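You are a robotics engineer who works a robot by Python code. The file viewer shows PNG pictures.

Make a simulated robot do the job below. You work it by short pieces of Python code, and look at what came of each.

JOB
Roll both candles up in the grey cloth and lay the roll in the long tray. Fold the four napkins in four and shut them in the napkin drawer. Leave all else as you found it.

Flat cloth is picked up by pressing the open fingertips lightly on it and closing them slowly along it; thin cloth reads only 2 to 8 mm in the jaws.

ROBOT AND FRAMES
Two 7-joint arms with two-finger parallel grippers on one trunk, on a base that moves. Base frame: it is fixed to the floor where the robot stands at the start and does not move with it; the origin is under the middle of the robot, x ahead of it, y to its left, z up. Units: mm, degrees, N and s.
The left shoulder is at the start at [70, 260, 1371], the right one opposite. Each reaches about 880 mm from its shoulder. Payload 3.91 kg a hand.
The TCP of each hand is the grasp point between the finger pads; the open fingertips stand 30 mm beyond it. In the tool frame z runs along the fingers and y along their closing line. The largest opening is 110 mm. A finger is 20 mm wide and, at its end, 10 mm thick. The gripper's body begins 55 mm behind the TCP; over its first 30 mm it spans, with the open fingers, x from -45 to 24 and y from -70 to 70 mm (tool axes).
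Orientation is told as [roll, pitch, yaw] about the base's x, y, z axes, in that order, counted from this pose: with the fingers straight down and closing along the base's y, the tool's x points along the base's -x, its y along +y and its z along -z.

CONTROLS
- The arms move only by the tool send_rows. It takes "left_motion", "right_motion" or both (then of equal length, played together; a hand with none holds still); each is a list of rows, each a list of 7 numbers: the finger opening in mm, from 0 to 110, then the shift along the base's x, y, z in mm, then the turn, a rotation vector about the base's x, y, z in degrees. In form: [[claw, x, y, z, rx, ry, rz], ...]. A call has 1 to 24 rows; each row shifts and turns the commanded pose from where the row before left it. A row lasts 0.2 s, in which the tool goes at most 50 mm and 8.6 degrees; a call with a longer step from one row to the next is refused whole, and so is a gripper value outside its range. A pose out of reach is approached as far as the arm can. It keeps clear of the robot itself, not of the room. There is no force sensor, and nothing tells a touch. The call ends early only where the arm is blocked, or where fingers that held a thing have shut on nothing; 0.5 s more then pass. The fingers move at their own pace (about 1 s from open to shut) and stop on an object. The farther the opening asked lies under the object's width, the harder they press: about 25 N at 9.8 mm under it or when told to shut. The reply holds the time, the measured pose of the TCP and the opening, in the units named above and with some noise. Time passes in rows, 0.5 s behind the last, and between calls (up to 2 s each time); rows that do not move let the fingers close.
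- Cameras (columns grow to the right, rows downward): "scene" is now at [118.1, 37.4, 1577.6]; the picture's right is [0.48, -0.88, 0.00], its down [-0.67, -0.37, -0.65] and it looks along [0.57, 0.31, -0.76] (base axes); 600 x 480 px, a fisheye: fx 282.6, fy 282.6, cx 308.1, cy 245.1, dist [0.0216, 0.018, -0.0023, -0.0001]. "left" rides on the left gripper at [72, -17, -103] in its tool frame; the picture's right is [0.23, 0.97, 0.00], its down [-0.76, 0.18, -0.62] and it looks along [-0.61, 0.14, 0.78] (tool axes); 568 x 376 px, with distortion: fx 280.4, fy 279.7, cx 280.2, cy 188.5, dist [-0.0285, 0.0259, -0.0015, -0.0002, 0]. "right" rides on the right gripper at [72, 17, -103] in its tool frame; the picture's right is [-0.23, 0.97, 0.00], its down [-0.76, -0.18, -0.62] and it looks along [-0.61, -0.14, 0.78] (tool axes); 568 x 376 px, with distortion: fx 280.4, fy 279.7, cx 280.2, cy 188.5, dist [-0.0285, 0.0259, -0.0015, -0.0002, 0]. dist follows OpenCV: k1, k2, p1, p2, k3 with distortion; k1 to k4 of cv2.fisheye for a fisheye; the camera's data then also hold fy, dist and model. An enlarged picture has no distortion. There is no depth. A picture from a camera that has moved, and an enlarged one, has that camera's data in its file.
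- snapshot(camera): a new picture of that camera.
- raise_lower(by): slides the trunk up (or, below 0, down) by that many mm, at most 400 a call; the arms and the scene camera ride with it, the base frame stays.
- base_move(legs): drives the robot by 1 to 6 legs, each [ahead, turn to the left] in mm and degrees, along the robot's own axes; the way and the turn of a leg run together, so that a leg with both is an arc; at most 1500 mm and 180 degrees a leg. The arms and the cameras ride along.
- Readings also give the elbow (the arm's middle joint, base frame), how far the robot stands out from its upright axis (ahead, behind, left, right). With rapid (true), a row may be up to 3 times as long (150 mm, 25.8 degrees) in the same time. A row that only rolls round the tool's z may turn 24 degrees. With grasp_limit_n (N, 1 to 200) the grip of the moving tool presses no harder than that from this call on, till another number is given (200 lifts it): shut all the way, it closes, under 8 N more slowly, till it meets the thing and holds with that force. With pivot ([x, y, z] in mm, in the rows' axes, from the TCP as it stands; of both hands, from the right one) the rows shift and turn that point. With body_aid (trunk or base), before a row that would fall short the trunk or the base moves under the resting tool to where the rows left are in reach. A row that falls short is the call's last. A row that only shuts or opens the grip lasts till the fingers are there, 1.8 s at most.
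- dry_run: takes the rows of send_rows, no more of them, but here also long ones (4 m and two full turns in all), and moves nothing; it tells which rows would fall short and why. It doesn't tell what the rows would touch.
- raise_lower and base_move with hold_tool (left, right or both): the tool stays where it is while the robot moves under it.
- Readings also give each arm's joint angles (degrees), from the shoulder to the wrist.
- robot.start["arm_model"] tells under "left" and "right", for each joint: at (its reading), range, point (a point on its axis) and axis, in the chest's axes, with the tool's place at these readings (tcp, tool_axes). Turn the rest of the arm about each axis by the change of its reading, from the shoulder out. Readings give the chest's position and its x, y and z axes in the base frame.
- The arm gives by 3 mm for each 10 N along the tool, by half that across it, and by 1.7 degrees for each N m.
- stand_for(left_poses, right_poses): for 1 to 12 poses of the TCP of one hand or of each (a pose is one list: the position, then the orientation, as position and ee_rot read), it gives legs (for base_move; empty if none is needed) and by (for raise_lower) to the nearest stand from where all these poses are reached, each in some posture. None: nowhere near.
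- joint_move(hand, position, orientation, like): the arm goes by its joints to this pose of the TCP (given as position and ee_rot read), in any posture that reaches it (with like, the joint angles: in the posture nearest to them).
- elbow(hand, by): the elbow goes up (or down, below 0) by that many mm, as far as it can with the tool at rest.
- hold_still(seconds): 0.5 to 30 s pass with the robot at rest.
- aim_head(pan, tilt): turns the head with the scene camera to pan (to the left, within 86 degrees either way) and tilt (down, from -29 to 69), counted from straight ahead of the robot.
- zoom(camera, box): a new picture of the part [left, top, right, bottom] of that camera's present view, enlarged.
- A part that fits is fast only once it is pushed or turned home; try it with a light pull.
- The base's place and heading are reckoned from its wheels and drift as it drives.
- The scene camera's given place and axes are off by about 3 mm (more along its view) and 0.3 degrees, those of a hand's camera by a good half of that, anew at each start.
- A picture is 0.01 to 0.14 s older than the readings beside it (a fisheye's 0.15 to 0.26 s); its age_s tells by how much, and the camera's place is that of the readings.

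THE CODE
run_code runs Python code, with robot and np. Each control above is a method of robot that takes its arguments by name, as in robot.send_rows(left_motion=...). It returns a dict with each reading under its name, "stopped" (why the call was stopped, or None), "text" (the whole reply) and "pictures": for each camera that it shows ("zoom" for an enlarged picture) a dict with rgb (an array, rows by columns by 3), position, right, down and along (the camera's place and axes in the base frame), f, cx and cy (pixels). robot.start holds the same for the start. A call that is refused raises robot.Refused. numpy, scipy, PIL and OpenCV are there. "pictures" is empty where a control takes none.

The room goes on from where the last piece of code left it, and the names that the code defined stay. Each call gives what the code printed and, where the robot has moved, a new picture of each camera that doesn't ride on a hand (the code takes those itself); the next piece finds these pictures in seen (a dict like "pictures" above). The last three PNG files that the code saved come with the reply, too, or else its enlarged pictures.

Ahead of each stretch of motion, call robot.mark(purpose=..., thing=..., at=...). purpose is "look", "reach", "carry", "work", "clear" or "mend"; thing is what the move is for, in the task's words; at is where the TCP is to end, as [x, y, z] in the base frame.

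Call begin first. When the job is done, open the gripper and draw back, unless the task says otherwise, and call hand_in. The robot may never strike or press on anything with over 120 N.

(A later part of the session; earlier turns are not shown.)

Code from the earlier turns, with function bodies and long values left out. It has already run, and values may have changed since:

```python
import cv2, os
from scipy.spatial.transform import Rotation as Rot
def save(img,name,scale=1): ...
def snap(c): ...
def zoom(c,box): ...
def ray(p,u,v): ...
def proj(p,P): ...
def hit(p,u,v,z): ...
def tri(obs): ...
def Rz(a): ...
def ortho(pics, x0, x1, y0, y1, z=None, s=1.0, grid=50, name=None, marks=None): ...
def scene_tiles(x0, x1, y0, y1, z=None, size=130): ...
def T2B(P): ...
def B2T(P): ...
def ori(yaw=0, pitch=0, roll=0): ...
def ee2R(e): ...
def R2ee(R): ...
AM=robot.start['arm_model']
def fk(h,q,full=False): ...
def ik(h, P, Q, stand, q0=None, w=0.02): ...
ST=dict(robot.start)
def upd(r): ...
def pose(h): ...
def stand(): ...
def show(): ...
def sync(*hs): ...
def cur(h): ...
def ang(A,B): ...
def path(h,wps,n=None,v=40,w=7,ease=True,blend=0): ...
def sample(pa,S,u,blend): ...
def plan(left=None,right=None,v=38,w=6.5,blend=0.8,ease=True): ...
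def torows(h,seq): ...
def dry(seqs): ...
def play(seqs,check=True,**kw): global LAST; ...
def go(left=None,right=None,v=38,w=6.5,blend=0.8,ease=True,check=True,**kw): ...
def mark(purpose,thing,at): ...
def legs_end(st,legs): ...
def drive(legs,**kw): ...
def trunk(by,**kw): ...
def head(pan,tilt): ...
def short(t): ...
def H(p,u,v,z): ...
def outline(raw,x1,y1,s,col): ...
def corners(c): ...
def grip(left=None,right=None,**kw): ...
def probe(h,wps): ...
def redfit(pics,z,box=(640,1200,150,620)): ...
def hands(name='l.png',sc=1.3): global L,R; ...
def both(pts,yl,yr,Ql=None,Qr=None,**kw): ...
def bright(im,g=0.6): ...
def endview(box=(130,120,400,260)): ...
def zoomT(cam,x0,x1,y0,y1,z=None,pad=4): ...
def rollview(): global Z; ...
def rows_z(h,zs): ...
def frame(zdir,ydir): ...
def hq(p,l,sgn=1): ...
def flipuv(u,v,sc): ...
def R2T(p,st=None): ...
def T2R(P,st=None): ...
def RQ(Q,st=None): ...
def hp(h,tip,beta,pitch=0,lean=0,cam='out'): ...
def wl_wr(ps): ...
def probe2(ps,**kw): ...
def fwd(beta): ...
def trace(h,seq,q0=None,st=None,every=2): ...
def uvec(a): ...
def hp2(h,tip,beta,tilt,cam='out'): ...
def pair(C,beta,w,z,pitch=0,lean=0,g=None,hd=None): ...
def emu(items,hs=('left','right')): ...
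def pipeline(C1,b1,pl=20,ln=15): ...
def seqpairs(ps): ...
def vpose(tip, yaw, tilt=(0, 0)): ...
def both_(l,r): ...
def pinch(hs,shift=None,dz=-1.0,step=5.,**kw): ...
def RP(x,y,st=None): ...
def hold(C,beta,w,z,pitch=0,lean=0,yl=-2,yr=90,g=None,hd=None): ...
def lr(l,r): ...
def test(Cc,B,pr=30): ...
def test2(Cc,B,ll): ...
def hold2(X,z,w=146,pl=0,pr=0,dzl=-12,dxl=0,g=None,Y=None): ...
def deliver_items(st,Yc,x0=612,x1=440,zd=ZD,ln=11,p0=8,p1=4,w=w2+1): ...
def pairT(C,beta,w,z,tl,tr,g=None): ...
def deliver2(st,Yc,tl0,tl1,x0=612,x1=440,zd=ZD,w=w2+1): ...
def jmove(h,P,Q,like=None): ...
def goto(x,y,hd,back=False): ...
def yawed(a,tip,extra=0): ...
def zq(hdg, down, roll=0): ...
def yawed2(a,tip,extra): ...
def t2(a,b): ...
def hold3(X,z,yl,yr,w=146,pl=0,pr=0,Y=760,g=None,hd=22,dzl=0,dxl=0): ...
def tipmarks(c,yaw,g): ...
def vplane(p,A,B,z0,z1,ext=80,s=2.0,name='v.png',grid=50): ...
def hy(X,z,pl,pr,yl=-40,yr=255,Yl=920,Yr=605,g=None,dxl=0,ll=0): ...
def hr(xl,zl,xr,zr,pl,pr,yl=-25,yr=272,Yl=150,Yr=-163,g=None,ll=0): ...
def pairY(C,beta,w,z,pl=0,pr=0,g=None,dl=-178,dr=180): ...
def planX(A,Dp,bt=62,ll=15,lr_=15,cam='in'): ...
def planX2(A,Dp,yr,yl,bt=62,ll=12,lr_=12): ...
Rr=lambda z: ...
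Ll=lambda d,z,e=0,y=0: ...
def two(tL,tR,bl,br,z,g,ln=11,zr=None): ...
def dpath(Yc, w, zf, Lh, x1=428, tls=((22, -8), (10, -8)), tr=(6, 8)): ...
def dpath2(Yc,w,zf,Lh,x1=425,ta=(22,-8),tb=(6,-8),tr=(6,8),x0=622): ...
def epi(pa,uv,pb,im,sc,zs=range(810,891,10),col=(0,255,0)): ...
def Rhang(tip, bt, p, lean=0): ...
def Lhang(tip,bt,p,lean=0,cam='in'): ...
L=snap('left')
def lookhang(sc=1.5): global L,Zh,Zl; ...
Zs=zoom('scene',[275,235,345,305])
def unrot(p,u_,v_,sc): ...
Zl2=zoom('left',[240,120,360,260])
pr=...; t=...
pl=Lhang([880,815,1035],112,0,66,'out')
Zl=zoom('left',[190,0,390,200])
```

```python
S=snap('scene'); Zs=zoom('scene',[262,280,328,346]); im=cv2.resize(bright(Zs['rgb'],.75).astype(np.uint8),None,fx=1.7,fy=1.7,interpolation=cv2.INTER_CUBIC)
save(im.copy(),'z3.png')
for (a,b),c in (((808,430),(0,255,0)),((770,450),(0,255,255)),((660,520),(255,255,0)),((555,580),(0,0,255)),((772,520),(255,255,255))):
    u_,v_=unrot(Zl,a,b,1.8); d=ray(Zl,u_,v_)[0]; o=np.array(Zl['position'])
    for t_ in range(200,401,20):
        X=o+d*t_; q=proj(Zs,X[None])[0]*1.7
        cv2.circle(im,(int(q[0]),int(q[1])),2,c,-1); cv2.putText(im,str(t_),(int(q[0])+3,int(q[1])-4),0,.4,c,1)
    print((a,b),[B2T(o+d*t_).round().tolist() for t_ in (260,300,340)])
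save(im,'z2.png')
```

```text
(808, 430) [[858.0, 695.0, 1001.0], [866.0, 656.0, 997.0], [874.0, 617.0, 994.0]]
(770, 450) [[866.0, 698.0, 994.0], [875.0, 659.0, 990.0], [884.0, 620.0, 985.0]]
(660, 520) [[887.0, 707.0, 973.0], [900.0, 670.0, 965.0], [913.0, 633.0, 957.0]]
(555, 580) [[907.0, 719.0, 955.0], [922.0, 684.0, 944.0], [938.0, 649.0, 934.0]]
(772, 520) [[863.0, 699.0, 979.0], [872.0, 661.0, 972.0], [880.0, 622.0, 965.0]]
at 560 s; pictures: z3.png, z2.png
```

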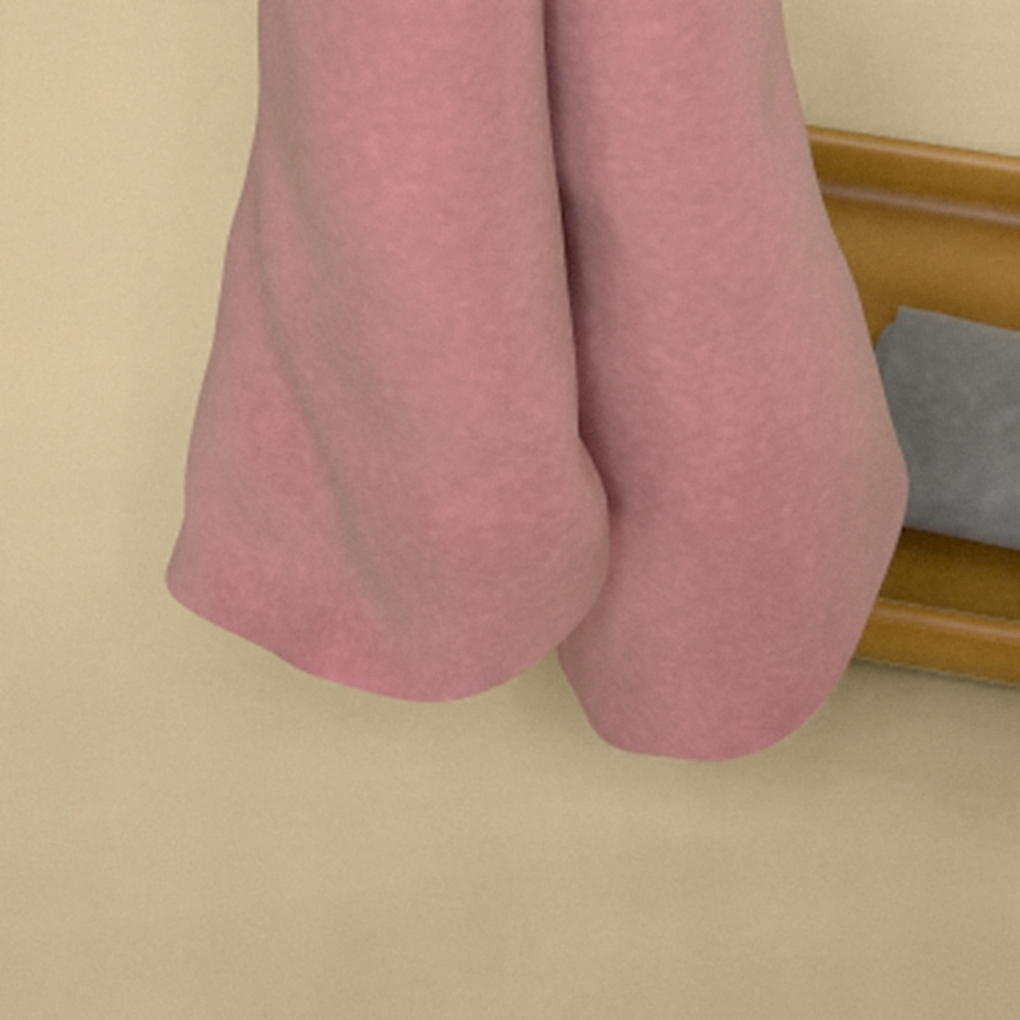

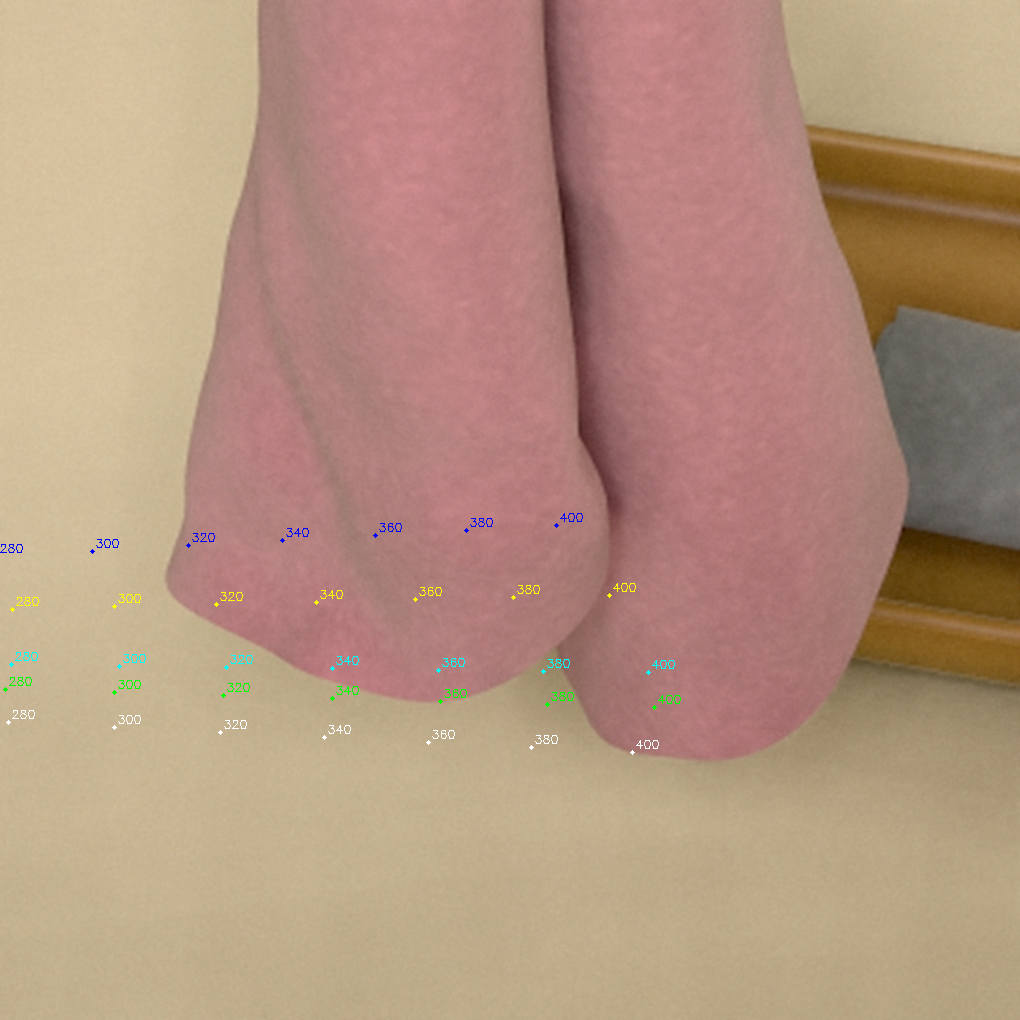

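```python
hg=16; tg=np.array([906.,597.,1004.])
for dn in (22,30):
    Pg,Qg=Lhang(tg,hg+180,0,90-dn,'out'); pre=Pg-85*Qg[:,2]
    mid=Lhang([800,700,1045],150,0,64,'out')
    t=probe('left',[mid+(50,),(pre,Qg,44),(Pg,Qg,44)]); print(dn,t)
    if t=='OK': break
if t=='OK':
    mark('reach','second corner of the pink napkin',Pg)
    go(left=[mid+(50,),(pre,Qg,44)],v=32,w=7.5)
    show()
    L=snap('left'); save(bright(np.rot90(L['rgb'],2),.85),'l.png',2.0)
    Zl=zoom('left',[170,0,390,200]); save(bright(np.rot90(Zl['rgb'],2),.85),'z1.png',1.8)
```

```text
22 OK
left [ 803.5  568.  1047.3] z-axis [ 0.89  0.26 -0.37] y-axis [-0.28  0.96  0.01] w 43.0 q [0, -6, -72, 108, 79, -26, -25] elb [ 427.  663. 1055.]
right [ 938.2  565.  1327.5] z-axis [ 0.27  0.83 -0.49] y-axis [-0.84 -0.04 -0.54] w 1.9 q [109, 40, -109, 127, -22, -24, 76] elb [ 918.  119. 1520.]
stand [ 416.8  454.3   18.5 1428.5] out [560.0, 280.0, 320.0, 550.0] t 563.8 stopped None 04:45
at 564 s; pictures: scene, l.png, z1.png
```

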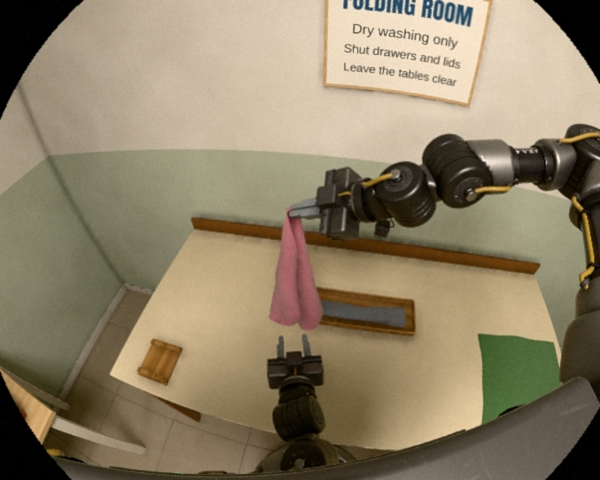

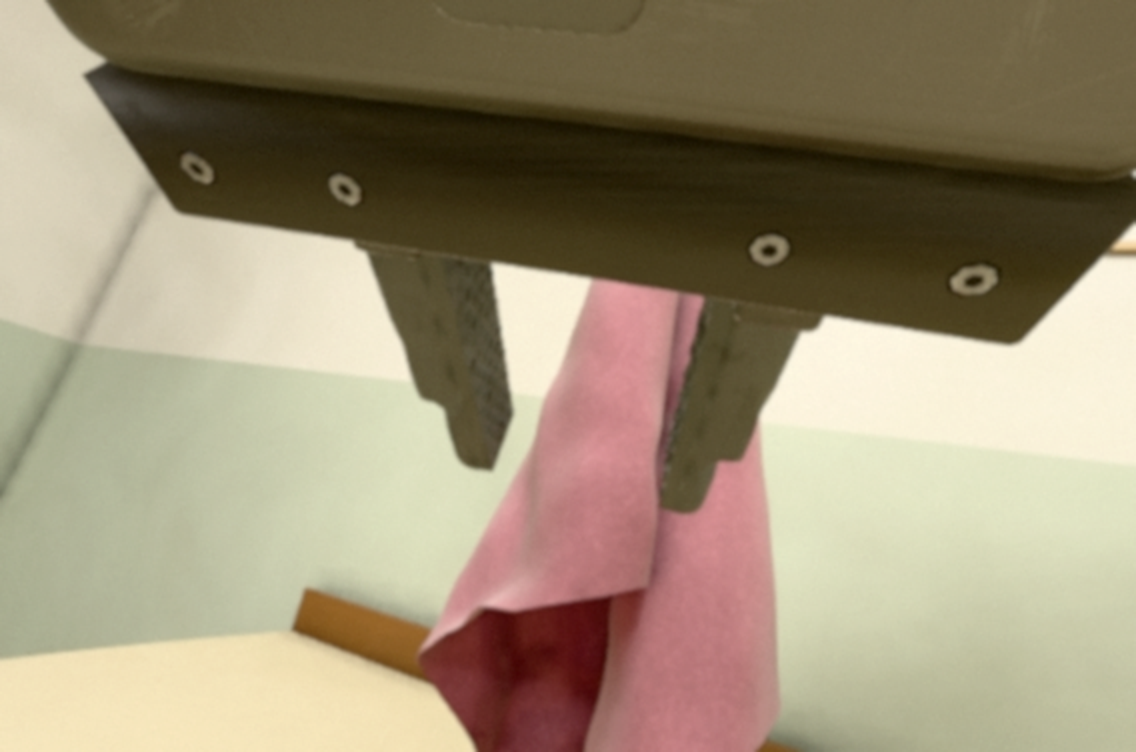

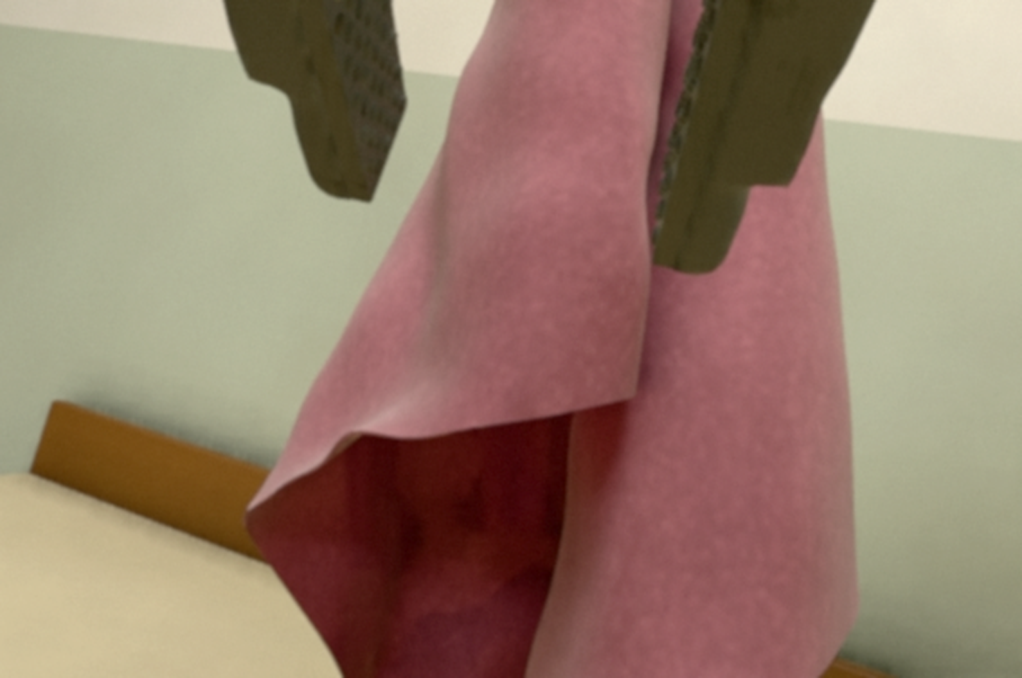

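```python
import inspect
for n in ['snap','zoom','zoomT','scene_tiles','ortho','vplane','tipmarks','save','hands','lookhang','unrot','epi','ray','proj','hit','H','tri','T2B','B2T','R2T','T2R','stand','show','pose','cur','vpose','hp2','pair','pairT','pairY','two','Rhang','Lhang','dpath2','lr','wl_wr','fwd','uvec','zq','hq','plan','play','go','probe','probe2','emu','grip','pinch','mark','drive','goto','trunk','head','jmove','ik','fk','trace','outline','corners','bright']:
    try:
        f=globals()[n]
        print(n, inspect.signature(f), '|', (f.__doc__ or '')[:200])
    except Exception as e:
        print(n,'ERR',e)
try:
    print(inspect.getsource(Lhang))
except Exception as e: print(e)
show()
print(Pg,Qg)
```

```text
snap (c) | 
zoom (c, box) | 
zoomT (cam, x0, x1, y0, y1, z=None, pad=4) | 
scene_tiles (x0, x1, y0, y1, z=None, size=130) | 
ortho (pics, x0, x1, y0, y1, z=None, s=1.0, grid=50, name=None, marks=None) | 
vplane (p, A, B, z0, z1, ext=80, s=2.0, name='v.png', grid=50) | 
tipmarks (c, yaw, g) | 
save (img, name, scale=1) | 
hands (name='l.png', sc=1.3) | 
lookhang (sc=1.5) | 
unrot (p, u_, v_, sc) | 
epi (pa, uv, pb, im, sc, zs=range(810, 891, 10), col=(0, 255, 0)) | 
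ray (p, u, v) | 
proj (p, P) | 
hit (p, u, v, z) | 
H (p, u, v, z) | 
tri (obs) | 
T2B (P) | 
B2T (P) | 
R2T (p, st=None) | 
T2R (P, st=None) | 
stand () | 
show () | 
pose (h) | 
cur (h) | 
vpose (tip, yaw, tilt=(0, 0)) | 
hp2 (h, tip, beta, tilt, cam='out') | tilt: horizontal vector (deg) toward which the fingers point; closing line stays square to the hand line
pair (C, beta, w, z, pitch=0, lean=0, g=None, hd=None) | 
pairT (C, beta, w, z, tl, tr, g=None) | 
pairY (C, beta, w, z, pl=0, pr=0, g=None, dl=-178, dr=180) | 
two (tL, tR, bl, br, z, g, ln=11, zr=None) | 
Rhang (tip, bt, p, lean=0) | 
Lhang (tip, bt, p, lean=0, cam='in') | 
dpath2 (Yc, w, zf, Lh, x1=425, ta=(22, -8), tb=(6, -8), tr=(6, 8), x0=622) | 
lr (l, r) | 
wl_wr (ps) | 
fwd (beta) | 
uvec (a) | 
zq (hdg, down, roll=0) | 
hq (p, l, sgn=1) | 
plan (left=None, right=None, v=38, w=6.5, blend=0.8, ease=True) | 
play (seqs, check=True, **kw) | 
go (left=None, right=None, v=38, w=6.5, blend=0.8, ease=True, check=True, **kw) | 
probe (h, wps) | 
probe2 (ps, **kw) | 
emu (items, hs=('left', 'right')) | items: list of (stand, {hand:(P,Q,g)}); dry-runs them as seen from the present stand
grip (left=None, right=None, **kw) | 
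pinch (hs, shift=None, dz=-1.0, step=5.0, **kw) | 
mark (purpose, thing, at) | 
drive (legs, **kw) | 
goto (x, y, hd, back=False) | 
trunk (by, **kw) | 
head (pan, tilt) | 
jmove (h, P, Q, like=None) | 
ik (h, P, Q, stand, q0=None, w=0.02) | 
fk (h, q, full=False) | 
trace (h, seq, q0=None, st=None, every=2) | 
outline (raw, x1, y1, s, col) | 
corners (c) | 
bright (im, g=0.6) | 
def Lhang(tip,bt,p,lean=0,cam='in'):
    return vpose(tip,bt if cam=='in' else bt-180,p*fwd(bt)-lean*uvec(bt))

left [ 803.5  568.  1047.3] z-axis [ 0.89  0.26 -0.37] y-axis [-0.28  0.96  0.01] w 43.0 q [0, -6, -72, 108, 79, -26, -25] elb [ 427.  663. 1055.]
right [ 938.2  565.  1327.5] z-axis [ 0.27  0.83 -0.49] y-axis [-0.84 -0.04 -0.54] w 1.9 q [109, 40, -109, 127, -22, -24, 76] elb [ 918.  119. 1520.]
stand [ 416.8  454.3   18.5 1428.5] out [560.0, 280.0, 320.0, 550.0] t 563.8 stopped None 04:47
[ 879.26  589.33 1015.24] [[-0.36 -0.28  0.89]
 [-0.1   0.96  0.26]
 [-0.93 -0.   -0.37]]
at 564 s; pictures: none, as the robot has not moved
```

```python
S=snap('scene'); L=snap('left'); Rr=snap('right')
save(S['rgb'],'s.png',1.6); save(L['rgb'][::-1,::-1],'l.png',1.8); save(Rr['rgb'],'r.png',1.6)
```

```text
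at 564 s; pictures: s.png, l.png, r.png
```

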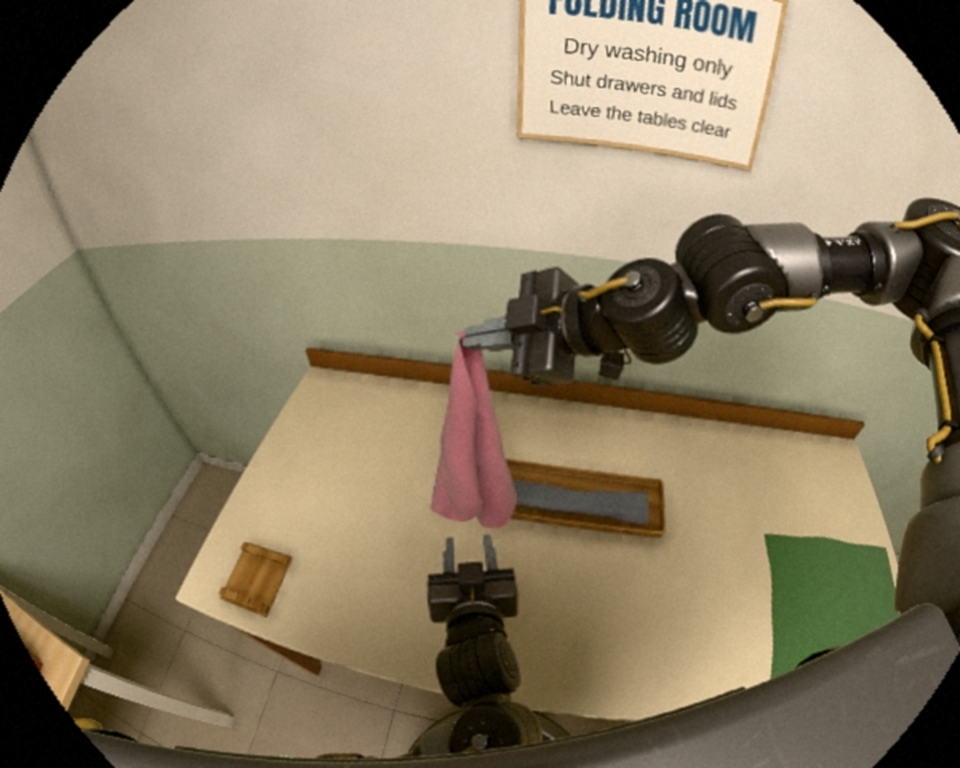

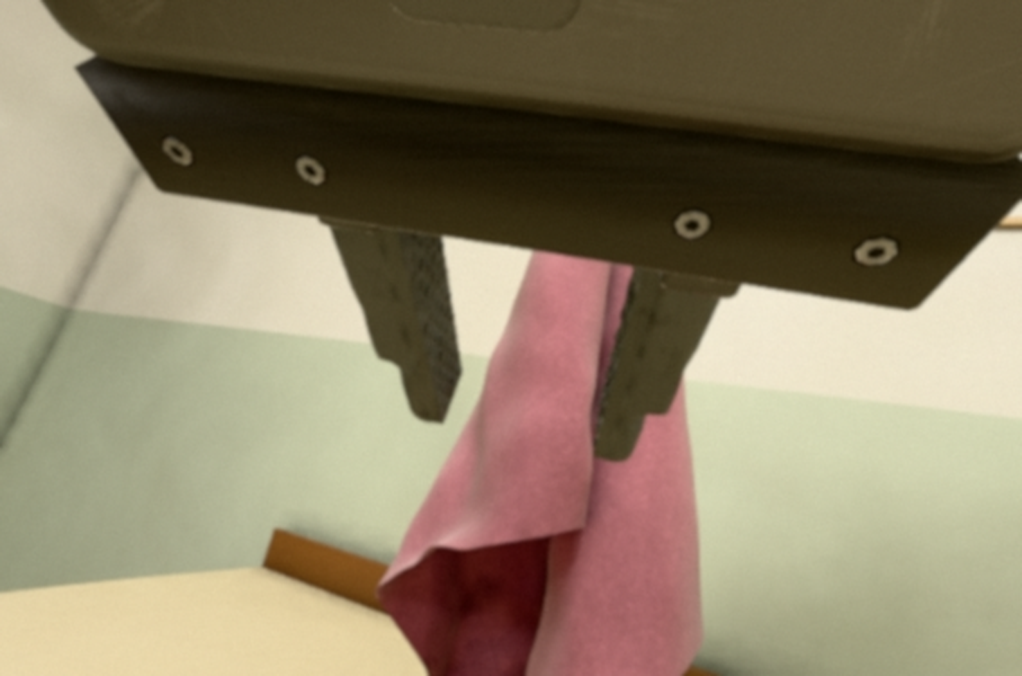

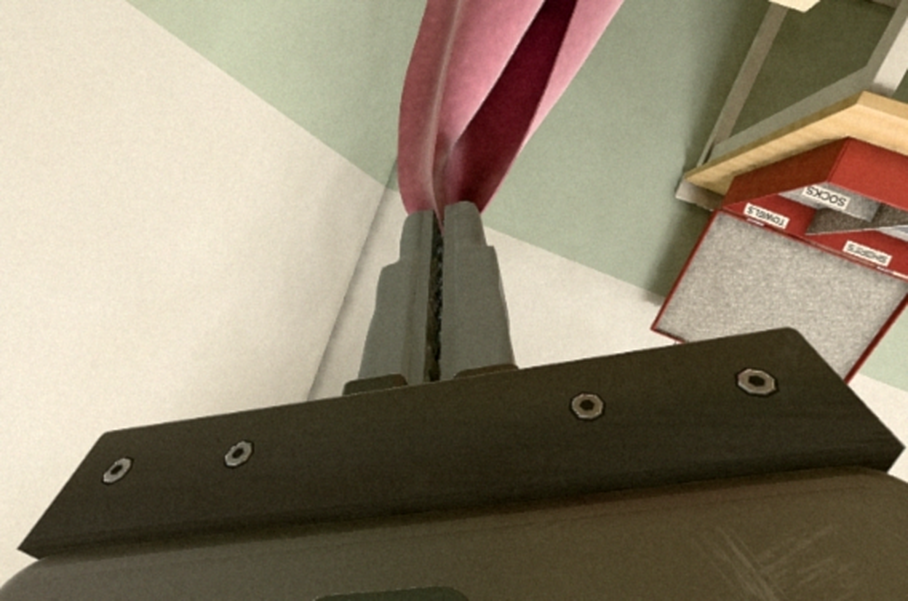

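```python
Zs=zoom('scene',[250,250,340,340])
Zl=zoom('left',[170,0,380,140])
print(Zs['rgb'].shape,Zl['rgb'].shape)
save(Zs['rgb'],'zs.png',1.6); save(Zl['rgb'][::-1,::-1],'zl.png',1.8)
```

```text
(600, 600, 3) (377, 568, 3)
at 564 s; pictures: zs.png, zl.png
```

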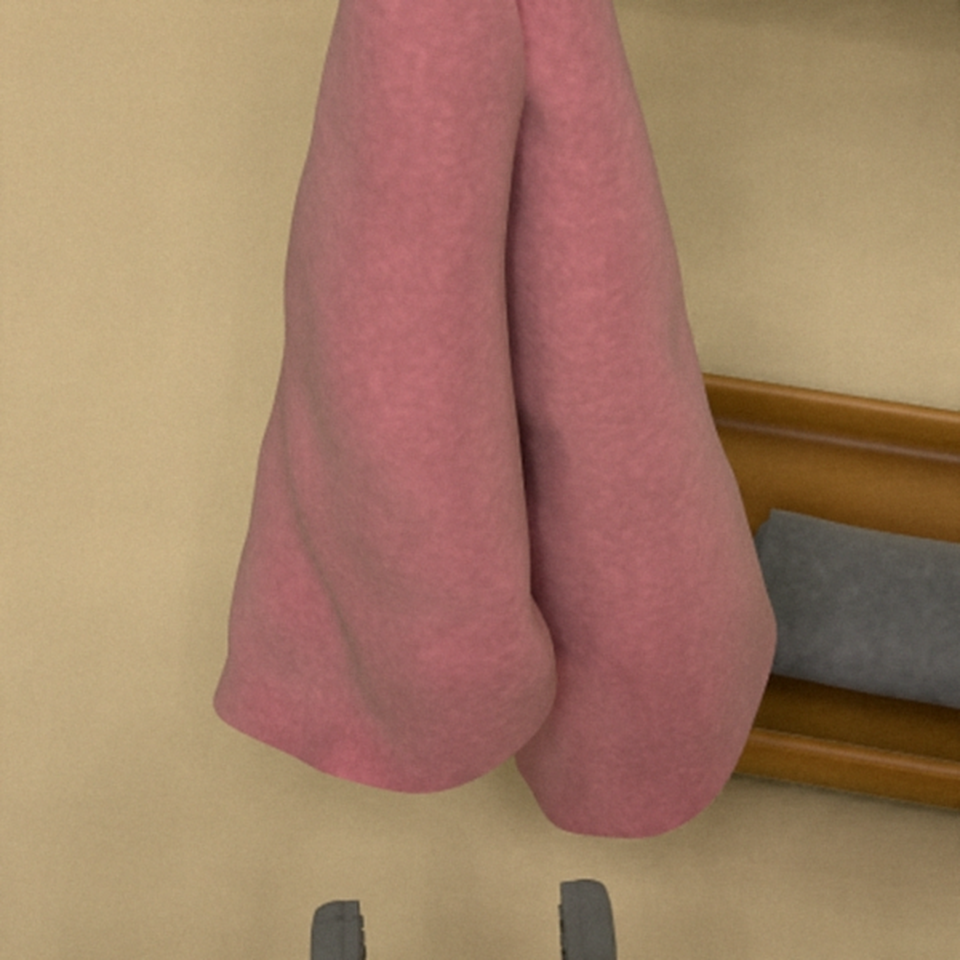

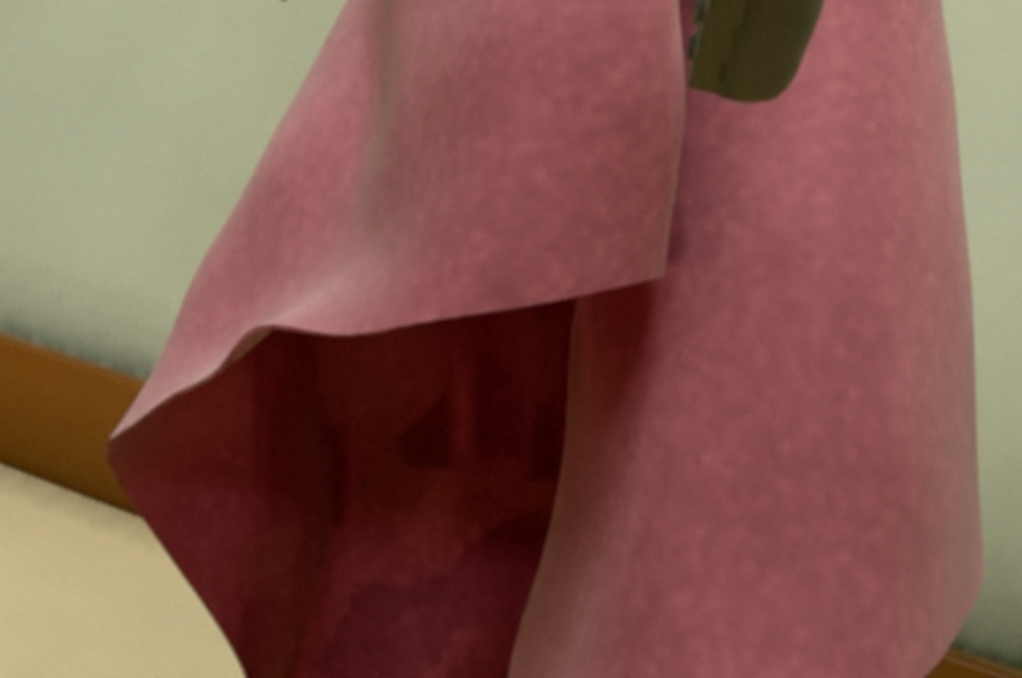

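```python
im=cv2.resize(np.ascontiguousarray(Zs['rgb']).astype(np.uint8),None,fx=1.6,fy=1.6,interpolation=cv2.INTER_CUBIC)
o=np.array(Zl['position']); print('left cam',B2T(o).round(), 'scene',B2T(Zs['position']).round())
cols=[(0,255,0),(0,0,255),(255,255,0),(0,255,255),(255,255,255)]
for (u_,v_),col in zip([(665,277),(520,309),(350,335),(268,326),(108,440)],cols):
    d=ray(Zl,*unrot(Zl,u_,v_,1.8))[0]
    print((u_,v_))
    for t in range(150,300,10):
        P=o+d*t; q=proj(Zs,P.reshape(1,3))[0]*1.6
        cv2.circle(im,(int(q[0]),int(q[1])),2,col,-1); cv2.putText(im,str(t),(int(q[0])+4,int(q[1])+4),0,.4,col,1)
    print([B2T(o+d*t).round().tolist() for t in (180,200,220,240,260)])
save(im,'zs.png')
```

```text
left cam [ 690.  518. 1018.] scene [ 544.  486. 1642.]
(665, 277)
[[865.0, 559.0, 1009.0], [884.0, 563.0, 1008.0], [904.0, 568.0, 1007.0], [923.0, 572.0, 1006.0], [943.0, 577.0, 1005.0]]
(520, 309)
[[860.0, 575.0, 1002.0], [879.0, 581.0, 1000.0], [897.0, 587.0, 998.0], [916.0, 594.0, 996.0], [935.0, 600.0, 994.0]]
(350, 335)
[[852.0, 593.0, 995.0], [870.0, 601.0, 992.0], [888.0, 609.0, 989.0], [905.0, 618.0, 987.0], [923.0, 626.0, 984.0]]
(268, 326)
[[847.0, 602.0, 994.0], [864.0, 611.0, 991.0], [882.0, 620.0, 988.0], [899.0, 630.0, 985.0], [917.0, 639.0, 983.0]]
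(108, 440)
[[837.0, 613.0, 979.0], [853.0, 624.0, 974.0], [870.0, 635.0, 970.0], [886.0, 645.0, 965.0], [902.0, 656.0, 961.0]]
at 564 s; pictures: zs.png
```

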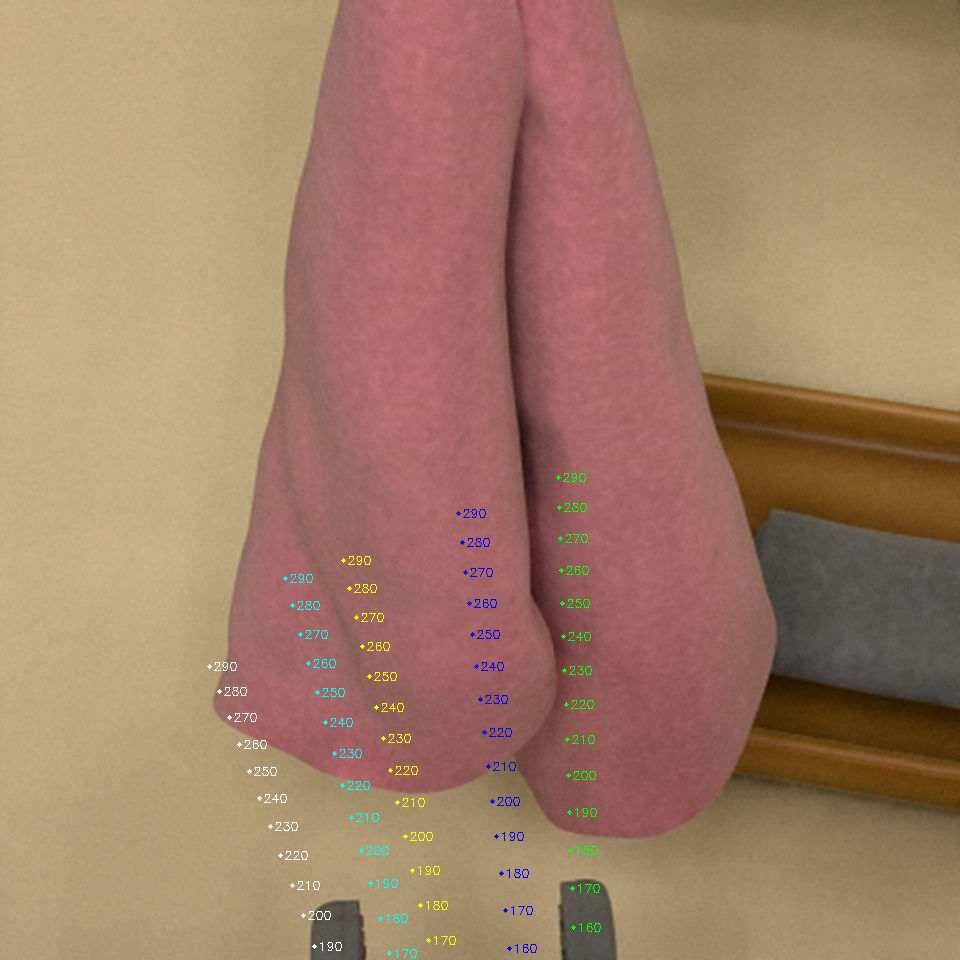

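```python
tipg=np.array([908,596,1009.])
Qg=zq(16,22); Pg=tipg-30*Qg[:,2]
print(probe('left',[(Pg,Qg,46.)]))
for bt,tr_,dzl,p,ln in [(138,[945,560,1230],60,15,20),(138,[945,560,1200],60,20,25),(135,[930,540,1200],60,25,30),(138,[945,560,1230],60,0,11)]:
    tr_=np.array(tr_,float); tl_=np.r_[tr_[:2]+292*uvec(bt),tr_[2]-dzl]
    ps=[lr((Pg,Qg),cur('right')[:2]),lr(Lhang(tl_,bt,p,ln,'out'),Rhang(tr_,bt,p,ln))]
    print(bt,tr_,tl_.round(),probe2(ps))
```

```text
OK
138 [ 945.  560. 1230.] [ 728.  755. 1170.] left[ 814.  657. 1092.] of 16 row 8, 9, 10, 11, 12, 13, 14, 15, 16 (row 8: the arm would meet the robot's body; short by 12.0 mm and 3.0 degrees; the last pose is in reach with the trunk moved by -250.0 mm
138 [ 945.  560. 1200.] [ 728.  755. 1140.] left[ 799.  670. 1091.] of 16 row 9, 10, 11, 12, 13, 14, 15, 16 (row 9: the arm would meet the robot's body; short by 10.0 mm and 2.0 degrees; the last pose is in reach with the trunk moved by -300.0 mm
135 [ 930.  540. 1200.] [ 724.  746. 1140.] left[ 782.  679. 1101.] of 16 row 10, 11, 12, 13, 14, 15, 16 (row 10: the arm would meet the robot's body; short by 10.0 mm and 2.0 degrees; the last pose is in reach with the trunk moved by -350.0 mm
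138 [ 945.  560. 1230.] [ 728.  755. 1170.] left[ 821.  653. 1088.] of 17 row 8, 9, 10, 11, 12, 13, 14, 15, 16, 17 (row 8: the arm would meet the robot's body; short by 20.0 mm and 5.0 degrees; another posture of the arm reaches the last pose
at 564 s; pictures: scene
```

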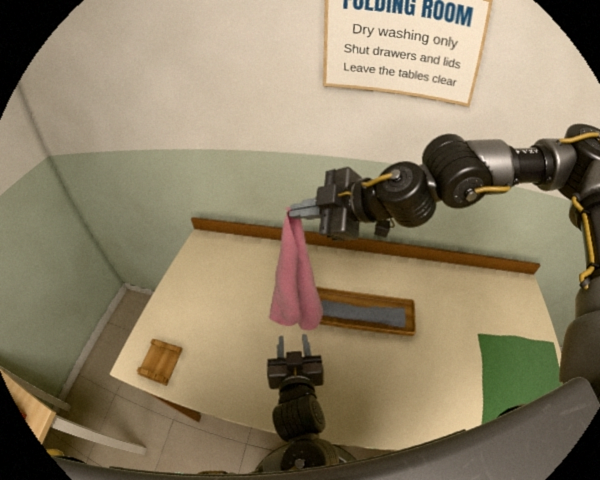

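```python
print(np.array(AM['left']['range']))
st=stand()
def selfmotion(h,P,Q,q0,st,n=40,step=5):
    out=[]
    for sg in(1,-1):
        q,e=ik(h,P,Q,st,q0); prev=None; L_=[]
        for i in range(n):
            J=[];p0,R0=fk(h,q)
            for k in range(7):
                dq=q.copy(); dq[k]+=0.1; p,R=fk(h,dq); J.append(np.r_[p-p0,Rot.from_matrix(R@R0.T).as_rotvec()*300])
            v=np.linalg.svd(np.array(J).T)[2][-1]
            if prev is None: v=v*sg*np.sign(v[2])
            elif v@prev<0: v=-v
            prev=v; q2,e=ik(h,P,Q,st,q+v*step*2)
            if e>1 or np.abs(q2-q).max()<0.5: break
            q=q2; L_.append(q.copy())
        out.append(L_)
    return out
a,b=selfmotion('left',Pg,Qg,ST['left_joint angles'],st)
for L_ in(a,b):
    for q in L_[::2]: print(q.round().astype(int).tolist(),fk('left',q,True)[2][3].round())
    print()
print(fk('left',np.array(ST['left_joint angles']),True)[2])
print(AM['left']['at'])
```

```text
[[ -66.  170.]
 [ -23.  147.]
 [-147.  147.]
 [   2.  144.]
 [ -84.   84.]
 [-115.  115.]
 [-172.  172.]]
[4, -8, -59, 95, 62, -28, -13] [ 110.  182. -369.]
[-3, -14, -47, 96, 51, -23, -20] [  70.  149. -363.]
[-10, -20, -37, 98, 40, -18, -26] [  37.  111. -347.]

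[12, -4, -71, 93, 72, -35, -8] [ 155.  206. -366.]
[19, -1, -83, 91, 82, -42, -3] [ 199.  219. -355.]

[[  69.8   187.6     0.1 ]
 [  69.8   260.      0.1 ]
 [  69.02  248.89 -112.81]
 [  77.01  193.72 -373.72]
 [ 149.87  -20.23 -312.88]
 [ 226.56   -9.26 -310.03]
 [ 277.55  -11.37 -330.55]]
[13.7, 6.6, 28.82, 83.99, -5.88, -99.19, -23.69]
at 564 s; pictures: none, as the robot has not moved
```

```python
bt=138
def tryp(tr_,dzl,p,ln,mids,bt=138,d=292):
    tr_=np.array(tr_,float); tl_=np.r_[tr_[:2]+d*uvec(bt),tr_[2]-dzl]
    wp=[(Pg,Qg,None)]+[m+(None,) for m in mids]+[Lhang(tl_,bt,p,ln,'out')+(None,)]
    return probe('left',wp),wp
def zp(tip,hd,dn,roll=0):
    Q=zq(hd,dn,roll); return np.array(tip,float)-30*Q[:,2],Q
for mids in ([zp([850,720,1040],10,35)],[zp([850,740,1020],0,30)],[zp([800,760,1020],-15,35)],[zp([880,700,1020],16,60)],[zp([880,700,1000],16,80)],[zp([830,760,1000],-20,50)]):
    for tr_,dzl,p,ln in (([945,590,1200],70,20,25),([945,590,1160],70,0,11),([945,590,1160],70,0,35)):
        r,wp=tryp(tr_,dzl,p,ln,mids); print(mids[0][0].round(),tr_,p,ln,r)
tl_=np.r_[np.array([945,590])+292*uvec(138),1110]
P,Q=Lhang(tl_,138,10,20,'out'); q,e=ik('left',P,Q,st,[0,20,-20,100,0,-80,-20]); print(q.round(),e)
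a,b=selfmotion('left',P,Q,q,st)
for L_ in(a,b):
    for q in L_[::2]: print(q.round().astype(int).tolist(),fk('left',q,True)[2][3].round())
    print()
```

```text
[ 826.  716. 1057.] [945, 590, 1200] 20 25 [ 797.  734. 1082.]  would fall short: row 9, 10, 11, 12, 13, 14, 15, 16 (row 9: the arm would meet the robot's body; short by 4.0 mm and 1.0 degrees; the last pose is in reach with the trunk moved by -300.0 mm
[ 826.  716. 1057.] [945, 590, 1160] 0 11 [ 805.  731. 1070.] uld fall short: row 9, 10, 11, 12, 13, 14, 15, 16, 17, 18 (row 9: joint 5 at its end (1 is at the shoulder); short by 4.0 mm and 2.0 degrees; another posture of the arm reaches the last pose
[ 826.  716. 1057.] [945, 590, 1160] 0 35 [ 797.  737. 1072.] left hand would fall short: row 9 (row 9: the arm can't take that pose from this posture; short by 5.0 mm and 2.0 degrees; another posture of the arm reaches the last pose
[ 824.  740. 1035.] [945, 590, 1200] 20 25 [ 733.  778. 1133.] left hand would fall short: row 14, 15, 16 (row 14: joint 4 at its end (1 is at the shoulder); short by 19.0 mm and 5.0 degrees; the last pose is in reach with the trunk moved by -300.0 mm
[ 824.  740. 1035.] [945, 590, 1160] 0 11 OK
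[ 824.  740. 1035.] [945, 590, 1160] 0 35 OK
[ 776.  766. 1037.] [945, 590, 1200] 20 25 [ 728.  781. 1126.] left hand would fall short: row 13, 14, 15 (row 13: joint 4 at its end (1 is at the shoulder); short by 17.0 mm and 5.0 degrees; the last pose is in reach with the trunk moved by -300.0 mm
[ 776.  766. 1037.] [945, 590, 1160] 0 11 OK
[ 776.  766. 1037.] [945, 590, 1160] 0 35 OK
[ 866.  696. 1046.] [945, 590, 1200] 20 25 [ 873.  647. 1034.] d fall short: row 6, 7, 8, 9, 13, 14, 15, 16, 17, 18 (row 6: the arm would meet the robot's body; short by 5.0 mm and 2.0 degrees; the last pose is in reach with the trunk moved by -300.0 mm
[ 866.  696. 1046.] [945, 590, 1160] 0 11 [ 873.  645. 1034.] ould fall short: row 6, 7, 8, 9, 12, 13, 14, 15, 16, 17, 18, 19 (row 6: the arm would meet the robot's body; short by 3.0 mm and 1.0 degrees; another posture of the arm reaches the last pose
[ 866.  696. 1046.] [945, 590, 1160] 0 35 [ 873.  643. 1033.] left hand would fall short: row 6, 7, 8, 9 (row 6: the arm would meet the robot's body; short by 8.0 mm and 3.0 degrees; another posture of the arm reaches the last pose
[ 875.  699. 1030.] [945, 590, 1200] 20 25 [ 879.  627. 1024.] would fall short: row 6, 7, 8, 9, 10, 11, 12, 21, 22 (row 6: the arm would meet the robot's body; short by 6.0 mm and 3.0 degrees; the last pose is in reach with the trunk moved by -300.0 mm
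[ 875.  699. 1030.] [945, 590, 1160] 0 11 [ 878.  638. 1024.] left hand would fall short: row 7, 8, 9, 10, 11, 12, 16 (row 7: the arm would meet the robot's body; short by 12.0 mm and 6.0 degrees; another posture of the arm reaches the last pose
[ 875.  699. 1030.] [945, 590, 1160] 0 35 [ 879.  628. 1024.] left hand would fall short: row 6, 7, 8, 9, 10, 11 (row 6: the arm would meet the robot's body; short by 12.0 mm and 6.0 degrees; another posture of the arm reaches the last pose
[ 812.  767. 1023.] [945, 590, 1200] 20 25 [ 723.  784. 1141.] left hand would fall short: row 14, 15 (row 14: joint 4, 5 at its end (1 is at the shoulder); short by 32.0 mm and 5.0 degrees; the last pose is in reach with the trunk moved by -300.0 mm
[ 812.  767. 1023.] [945, 590, 1160] 0 11 OK
[ 812.  767. 1023.] [945, 590, 1160] 0 35 OK
[  36.   40.  -77.  142.   82. -113.  -55.] 41.11168765102704
at 564 s; pictures: scene
```

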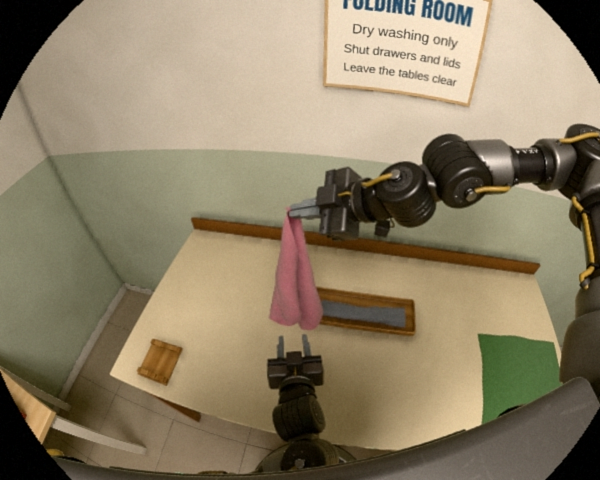

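```python
mark('reach','pink napkin',Pg)
go(left=[(Pg,Qg,48.)],v=30)
Zs=zoom('scene',[250,250,340,340]); L=snap('left')
save(Zs['rgb'],'zs.png',1.5); save(L['rgb'][::-1,::-1],'l.png',1.8); show()
```

```text
left [ 881.8  588.8 1020.5] z-axis [ 0.89  0.26 -0.37] y-axis [-0.28  0.96 -0.  ] w 47.0 q [6, -7, -62, 94, 66, -30, -11] elb [ 474.  674. 1060.]
right [ 938.2  565.4 1327.2] z-axis [ 0.27  0.83 -0.49] y-axis [-0.84 -0.04 -0.54] w 1.9 q [109, 40, -109, 127, -22, -24, 76] elb [ 918.  120. 1520.]
stand [ 417.   454.8   18.5 1428.6] out [560.0, 280.0, 320.0, 550.0] t 565.2 stopped None 04:51
at 566 s; pictures: scene, zs.png, l.png
```

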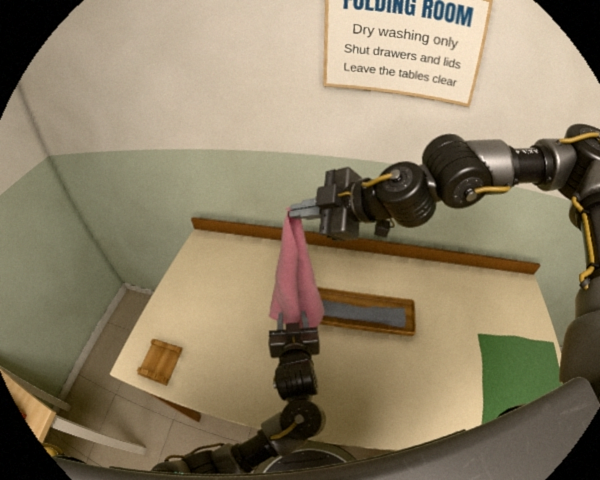

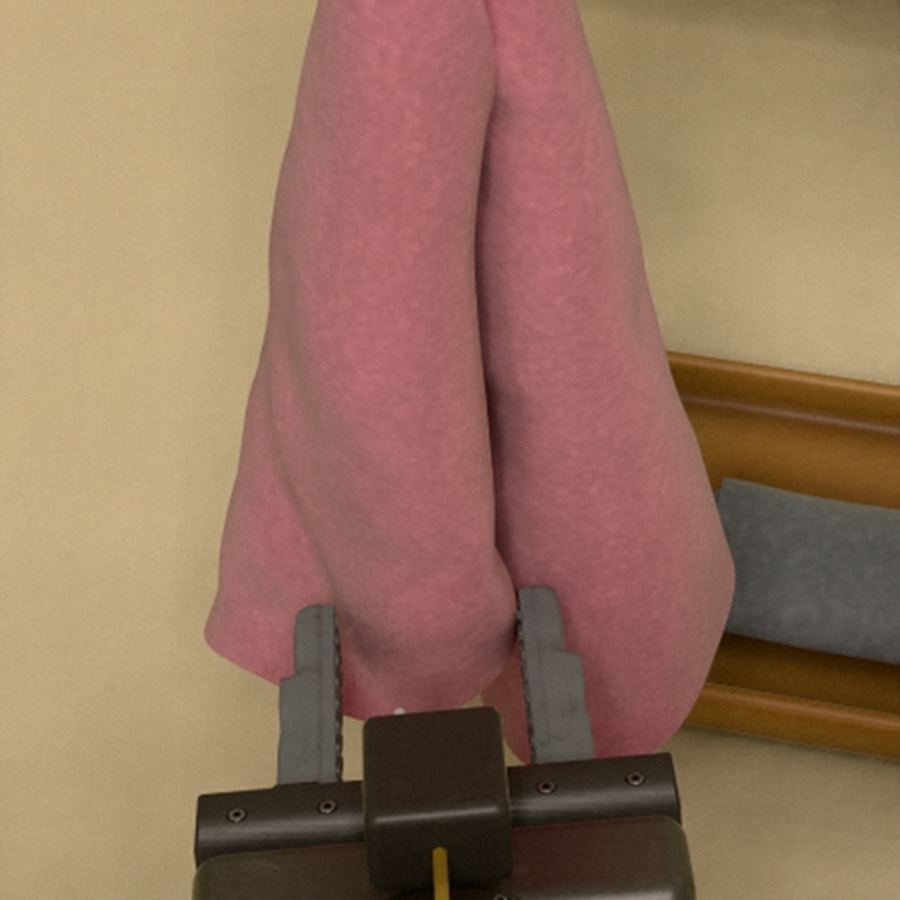

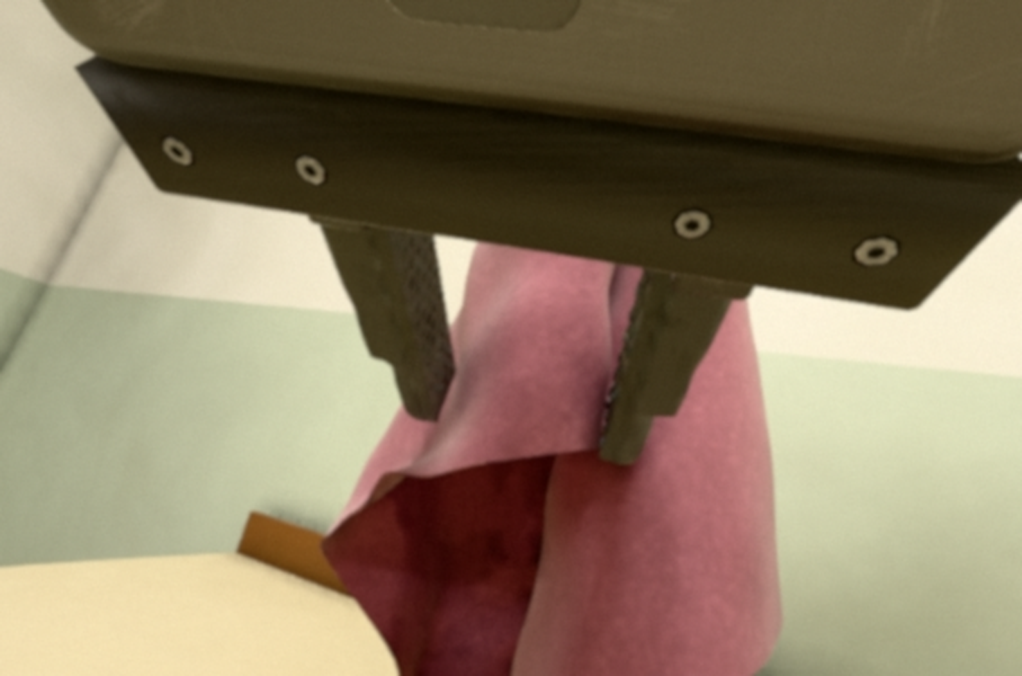

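```python
mark('reach','pink napkin',Pg+np.r_[12*uvec(16),1])
ok=pinch(['left'],shift=np.r_[12*uvec(16),1],dz=0,step=7.)
Zs=zoom('scene',[250,250,340,340]); L=snap('left')
save(Zs['rgb'],'zs.png',1.5); save(L['rgb'][::-1,::-1],'l.png',1.8); show()
```

```text
{'left': (2.2, [-0.3, 0.9, 0.4])}
left [ 892.5  592.5 1021.6] z-axis [ 0.89  0.26 -0.37] y-axis [-0.28  0.96 -0.  ] w 2.2 q [7, -7, -61, 93, 64, -31, -11] elb [ 482.  675. 1061.]
right [ 938.2  565.4 1327.4] z-axis [ 0.27  0.83 -0.49] y-axis [-0.84 -0.04 -0.54] w 1.9 q [109, 40, -109, 127, -22, -24, 76] elb [ 918.  119. 1520.]
stand [ 416.9  454.7   18.5 1428.7] out [560.0, 280.0, 320.0, 550.0] t 567.9 stopped None 04:51
at 568 s; pictures: scene, zs.png, l.png
```

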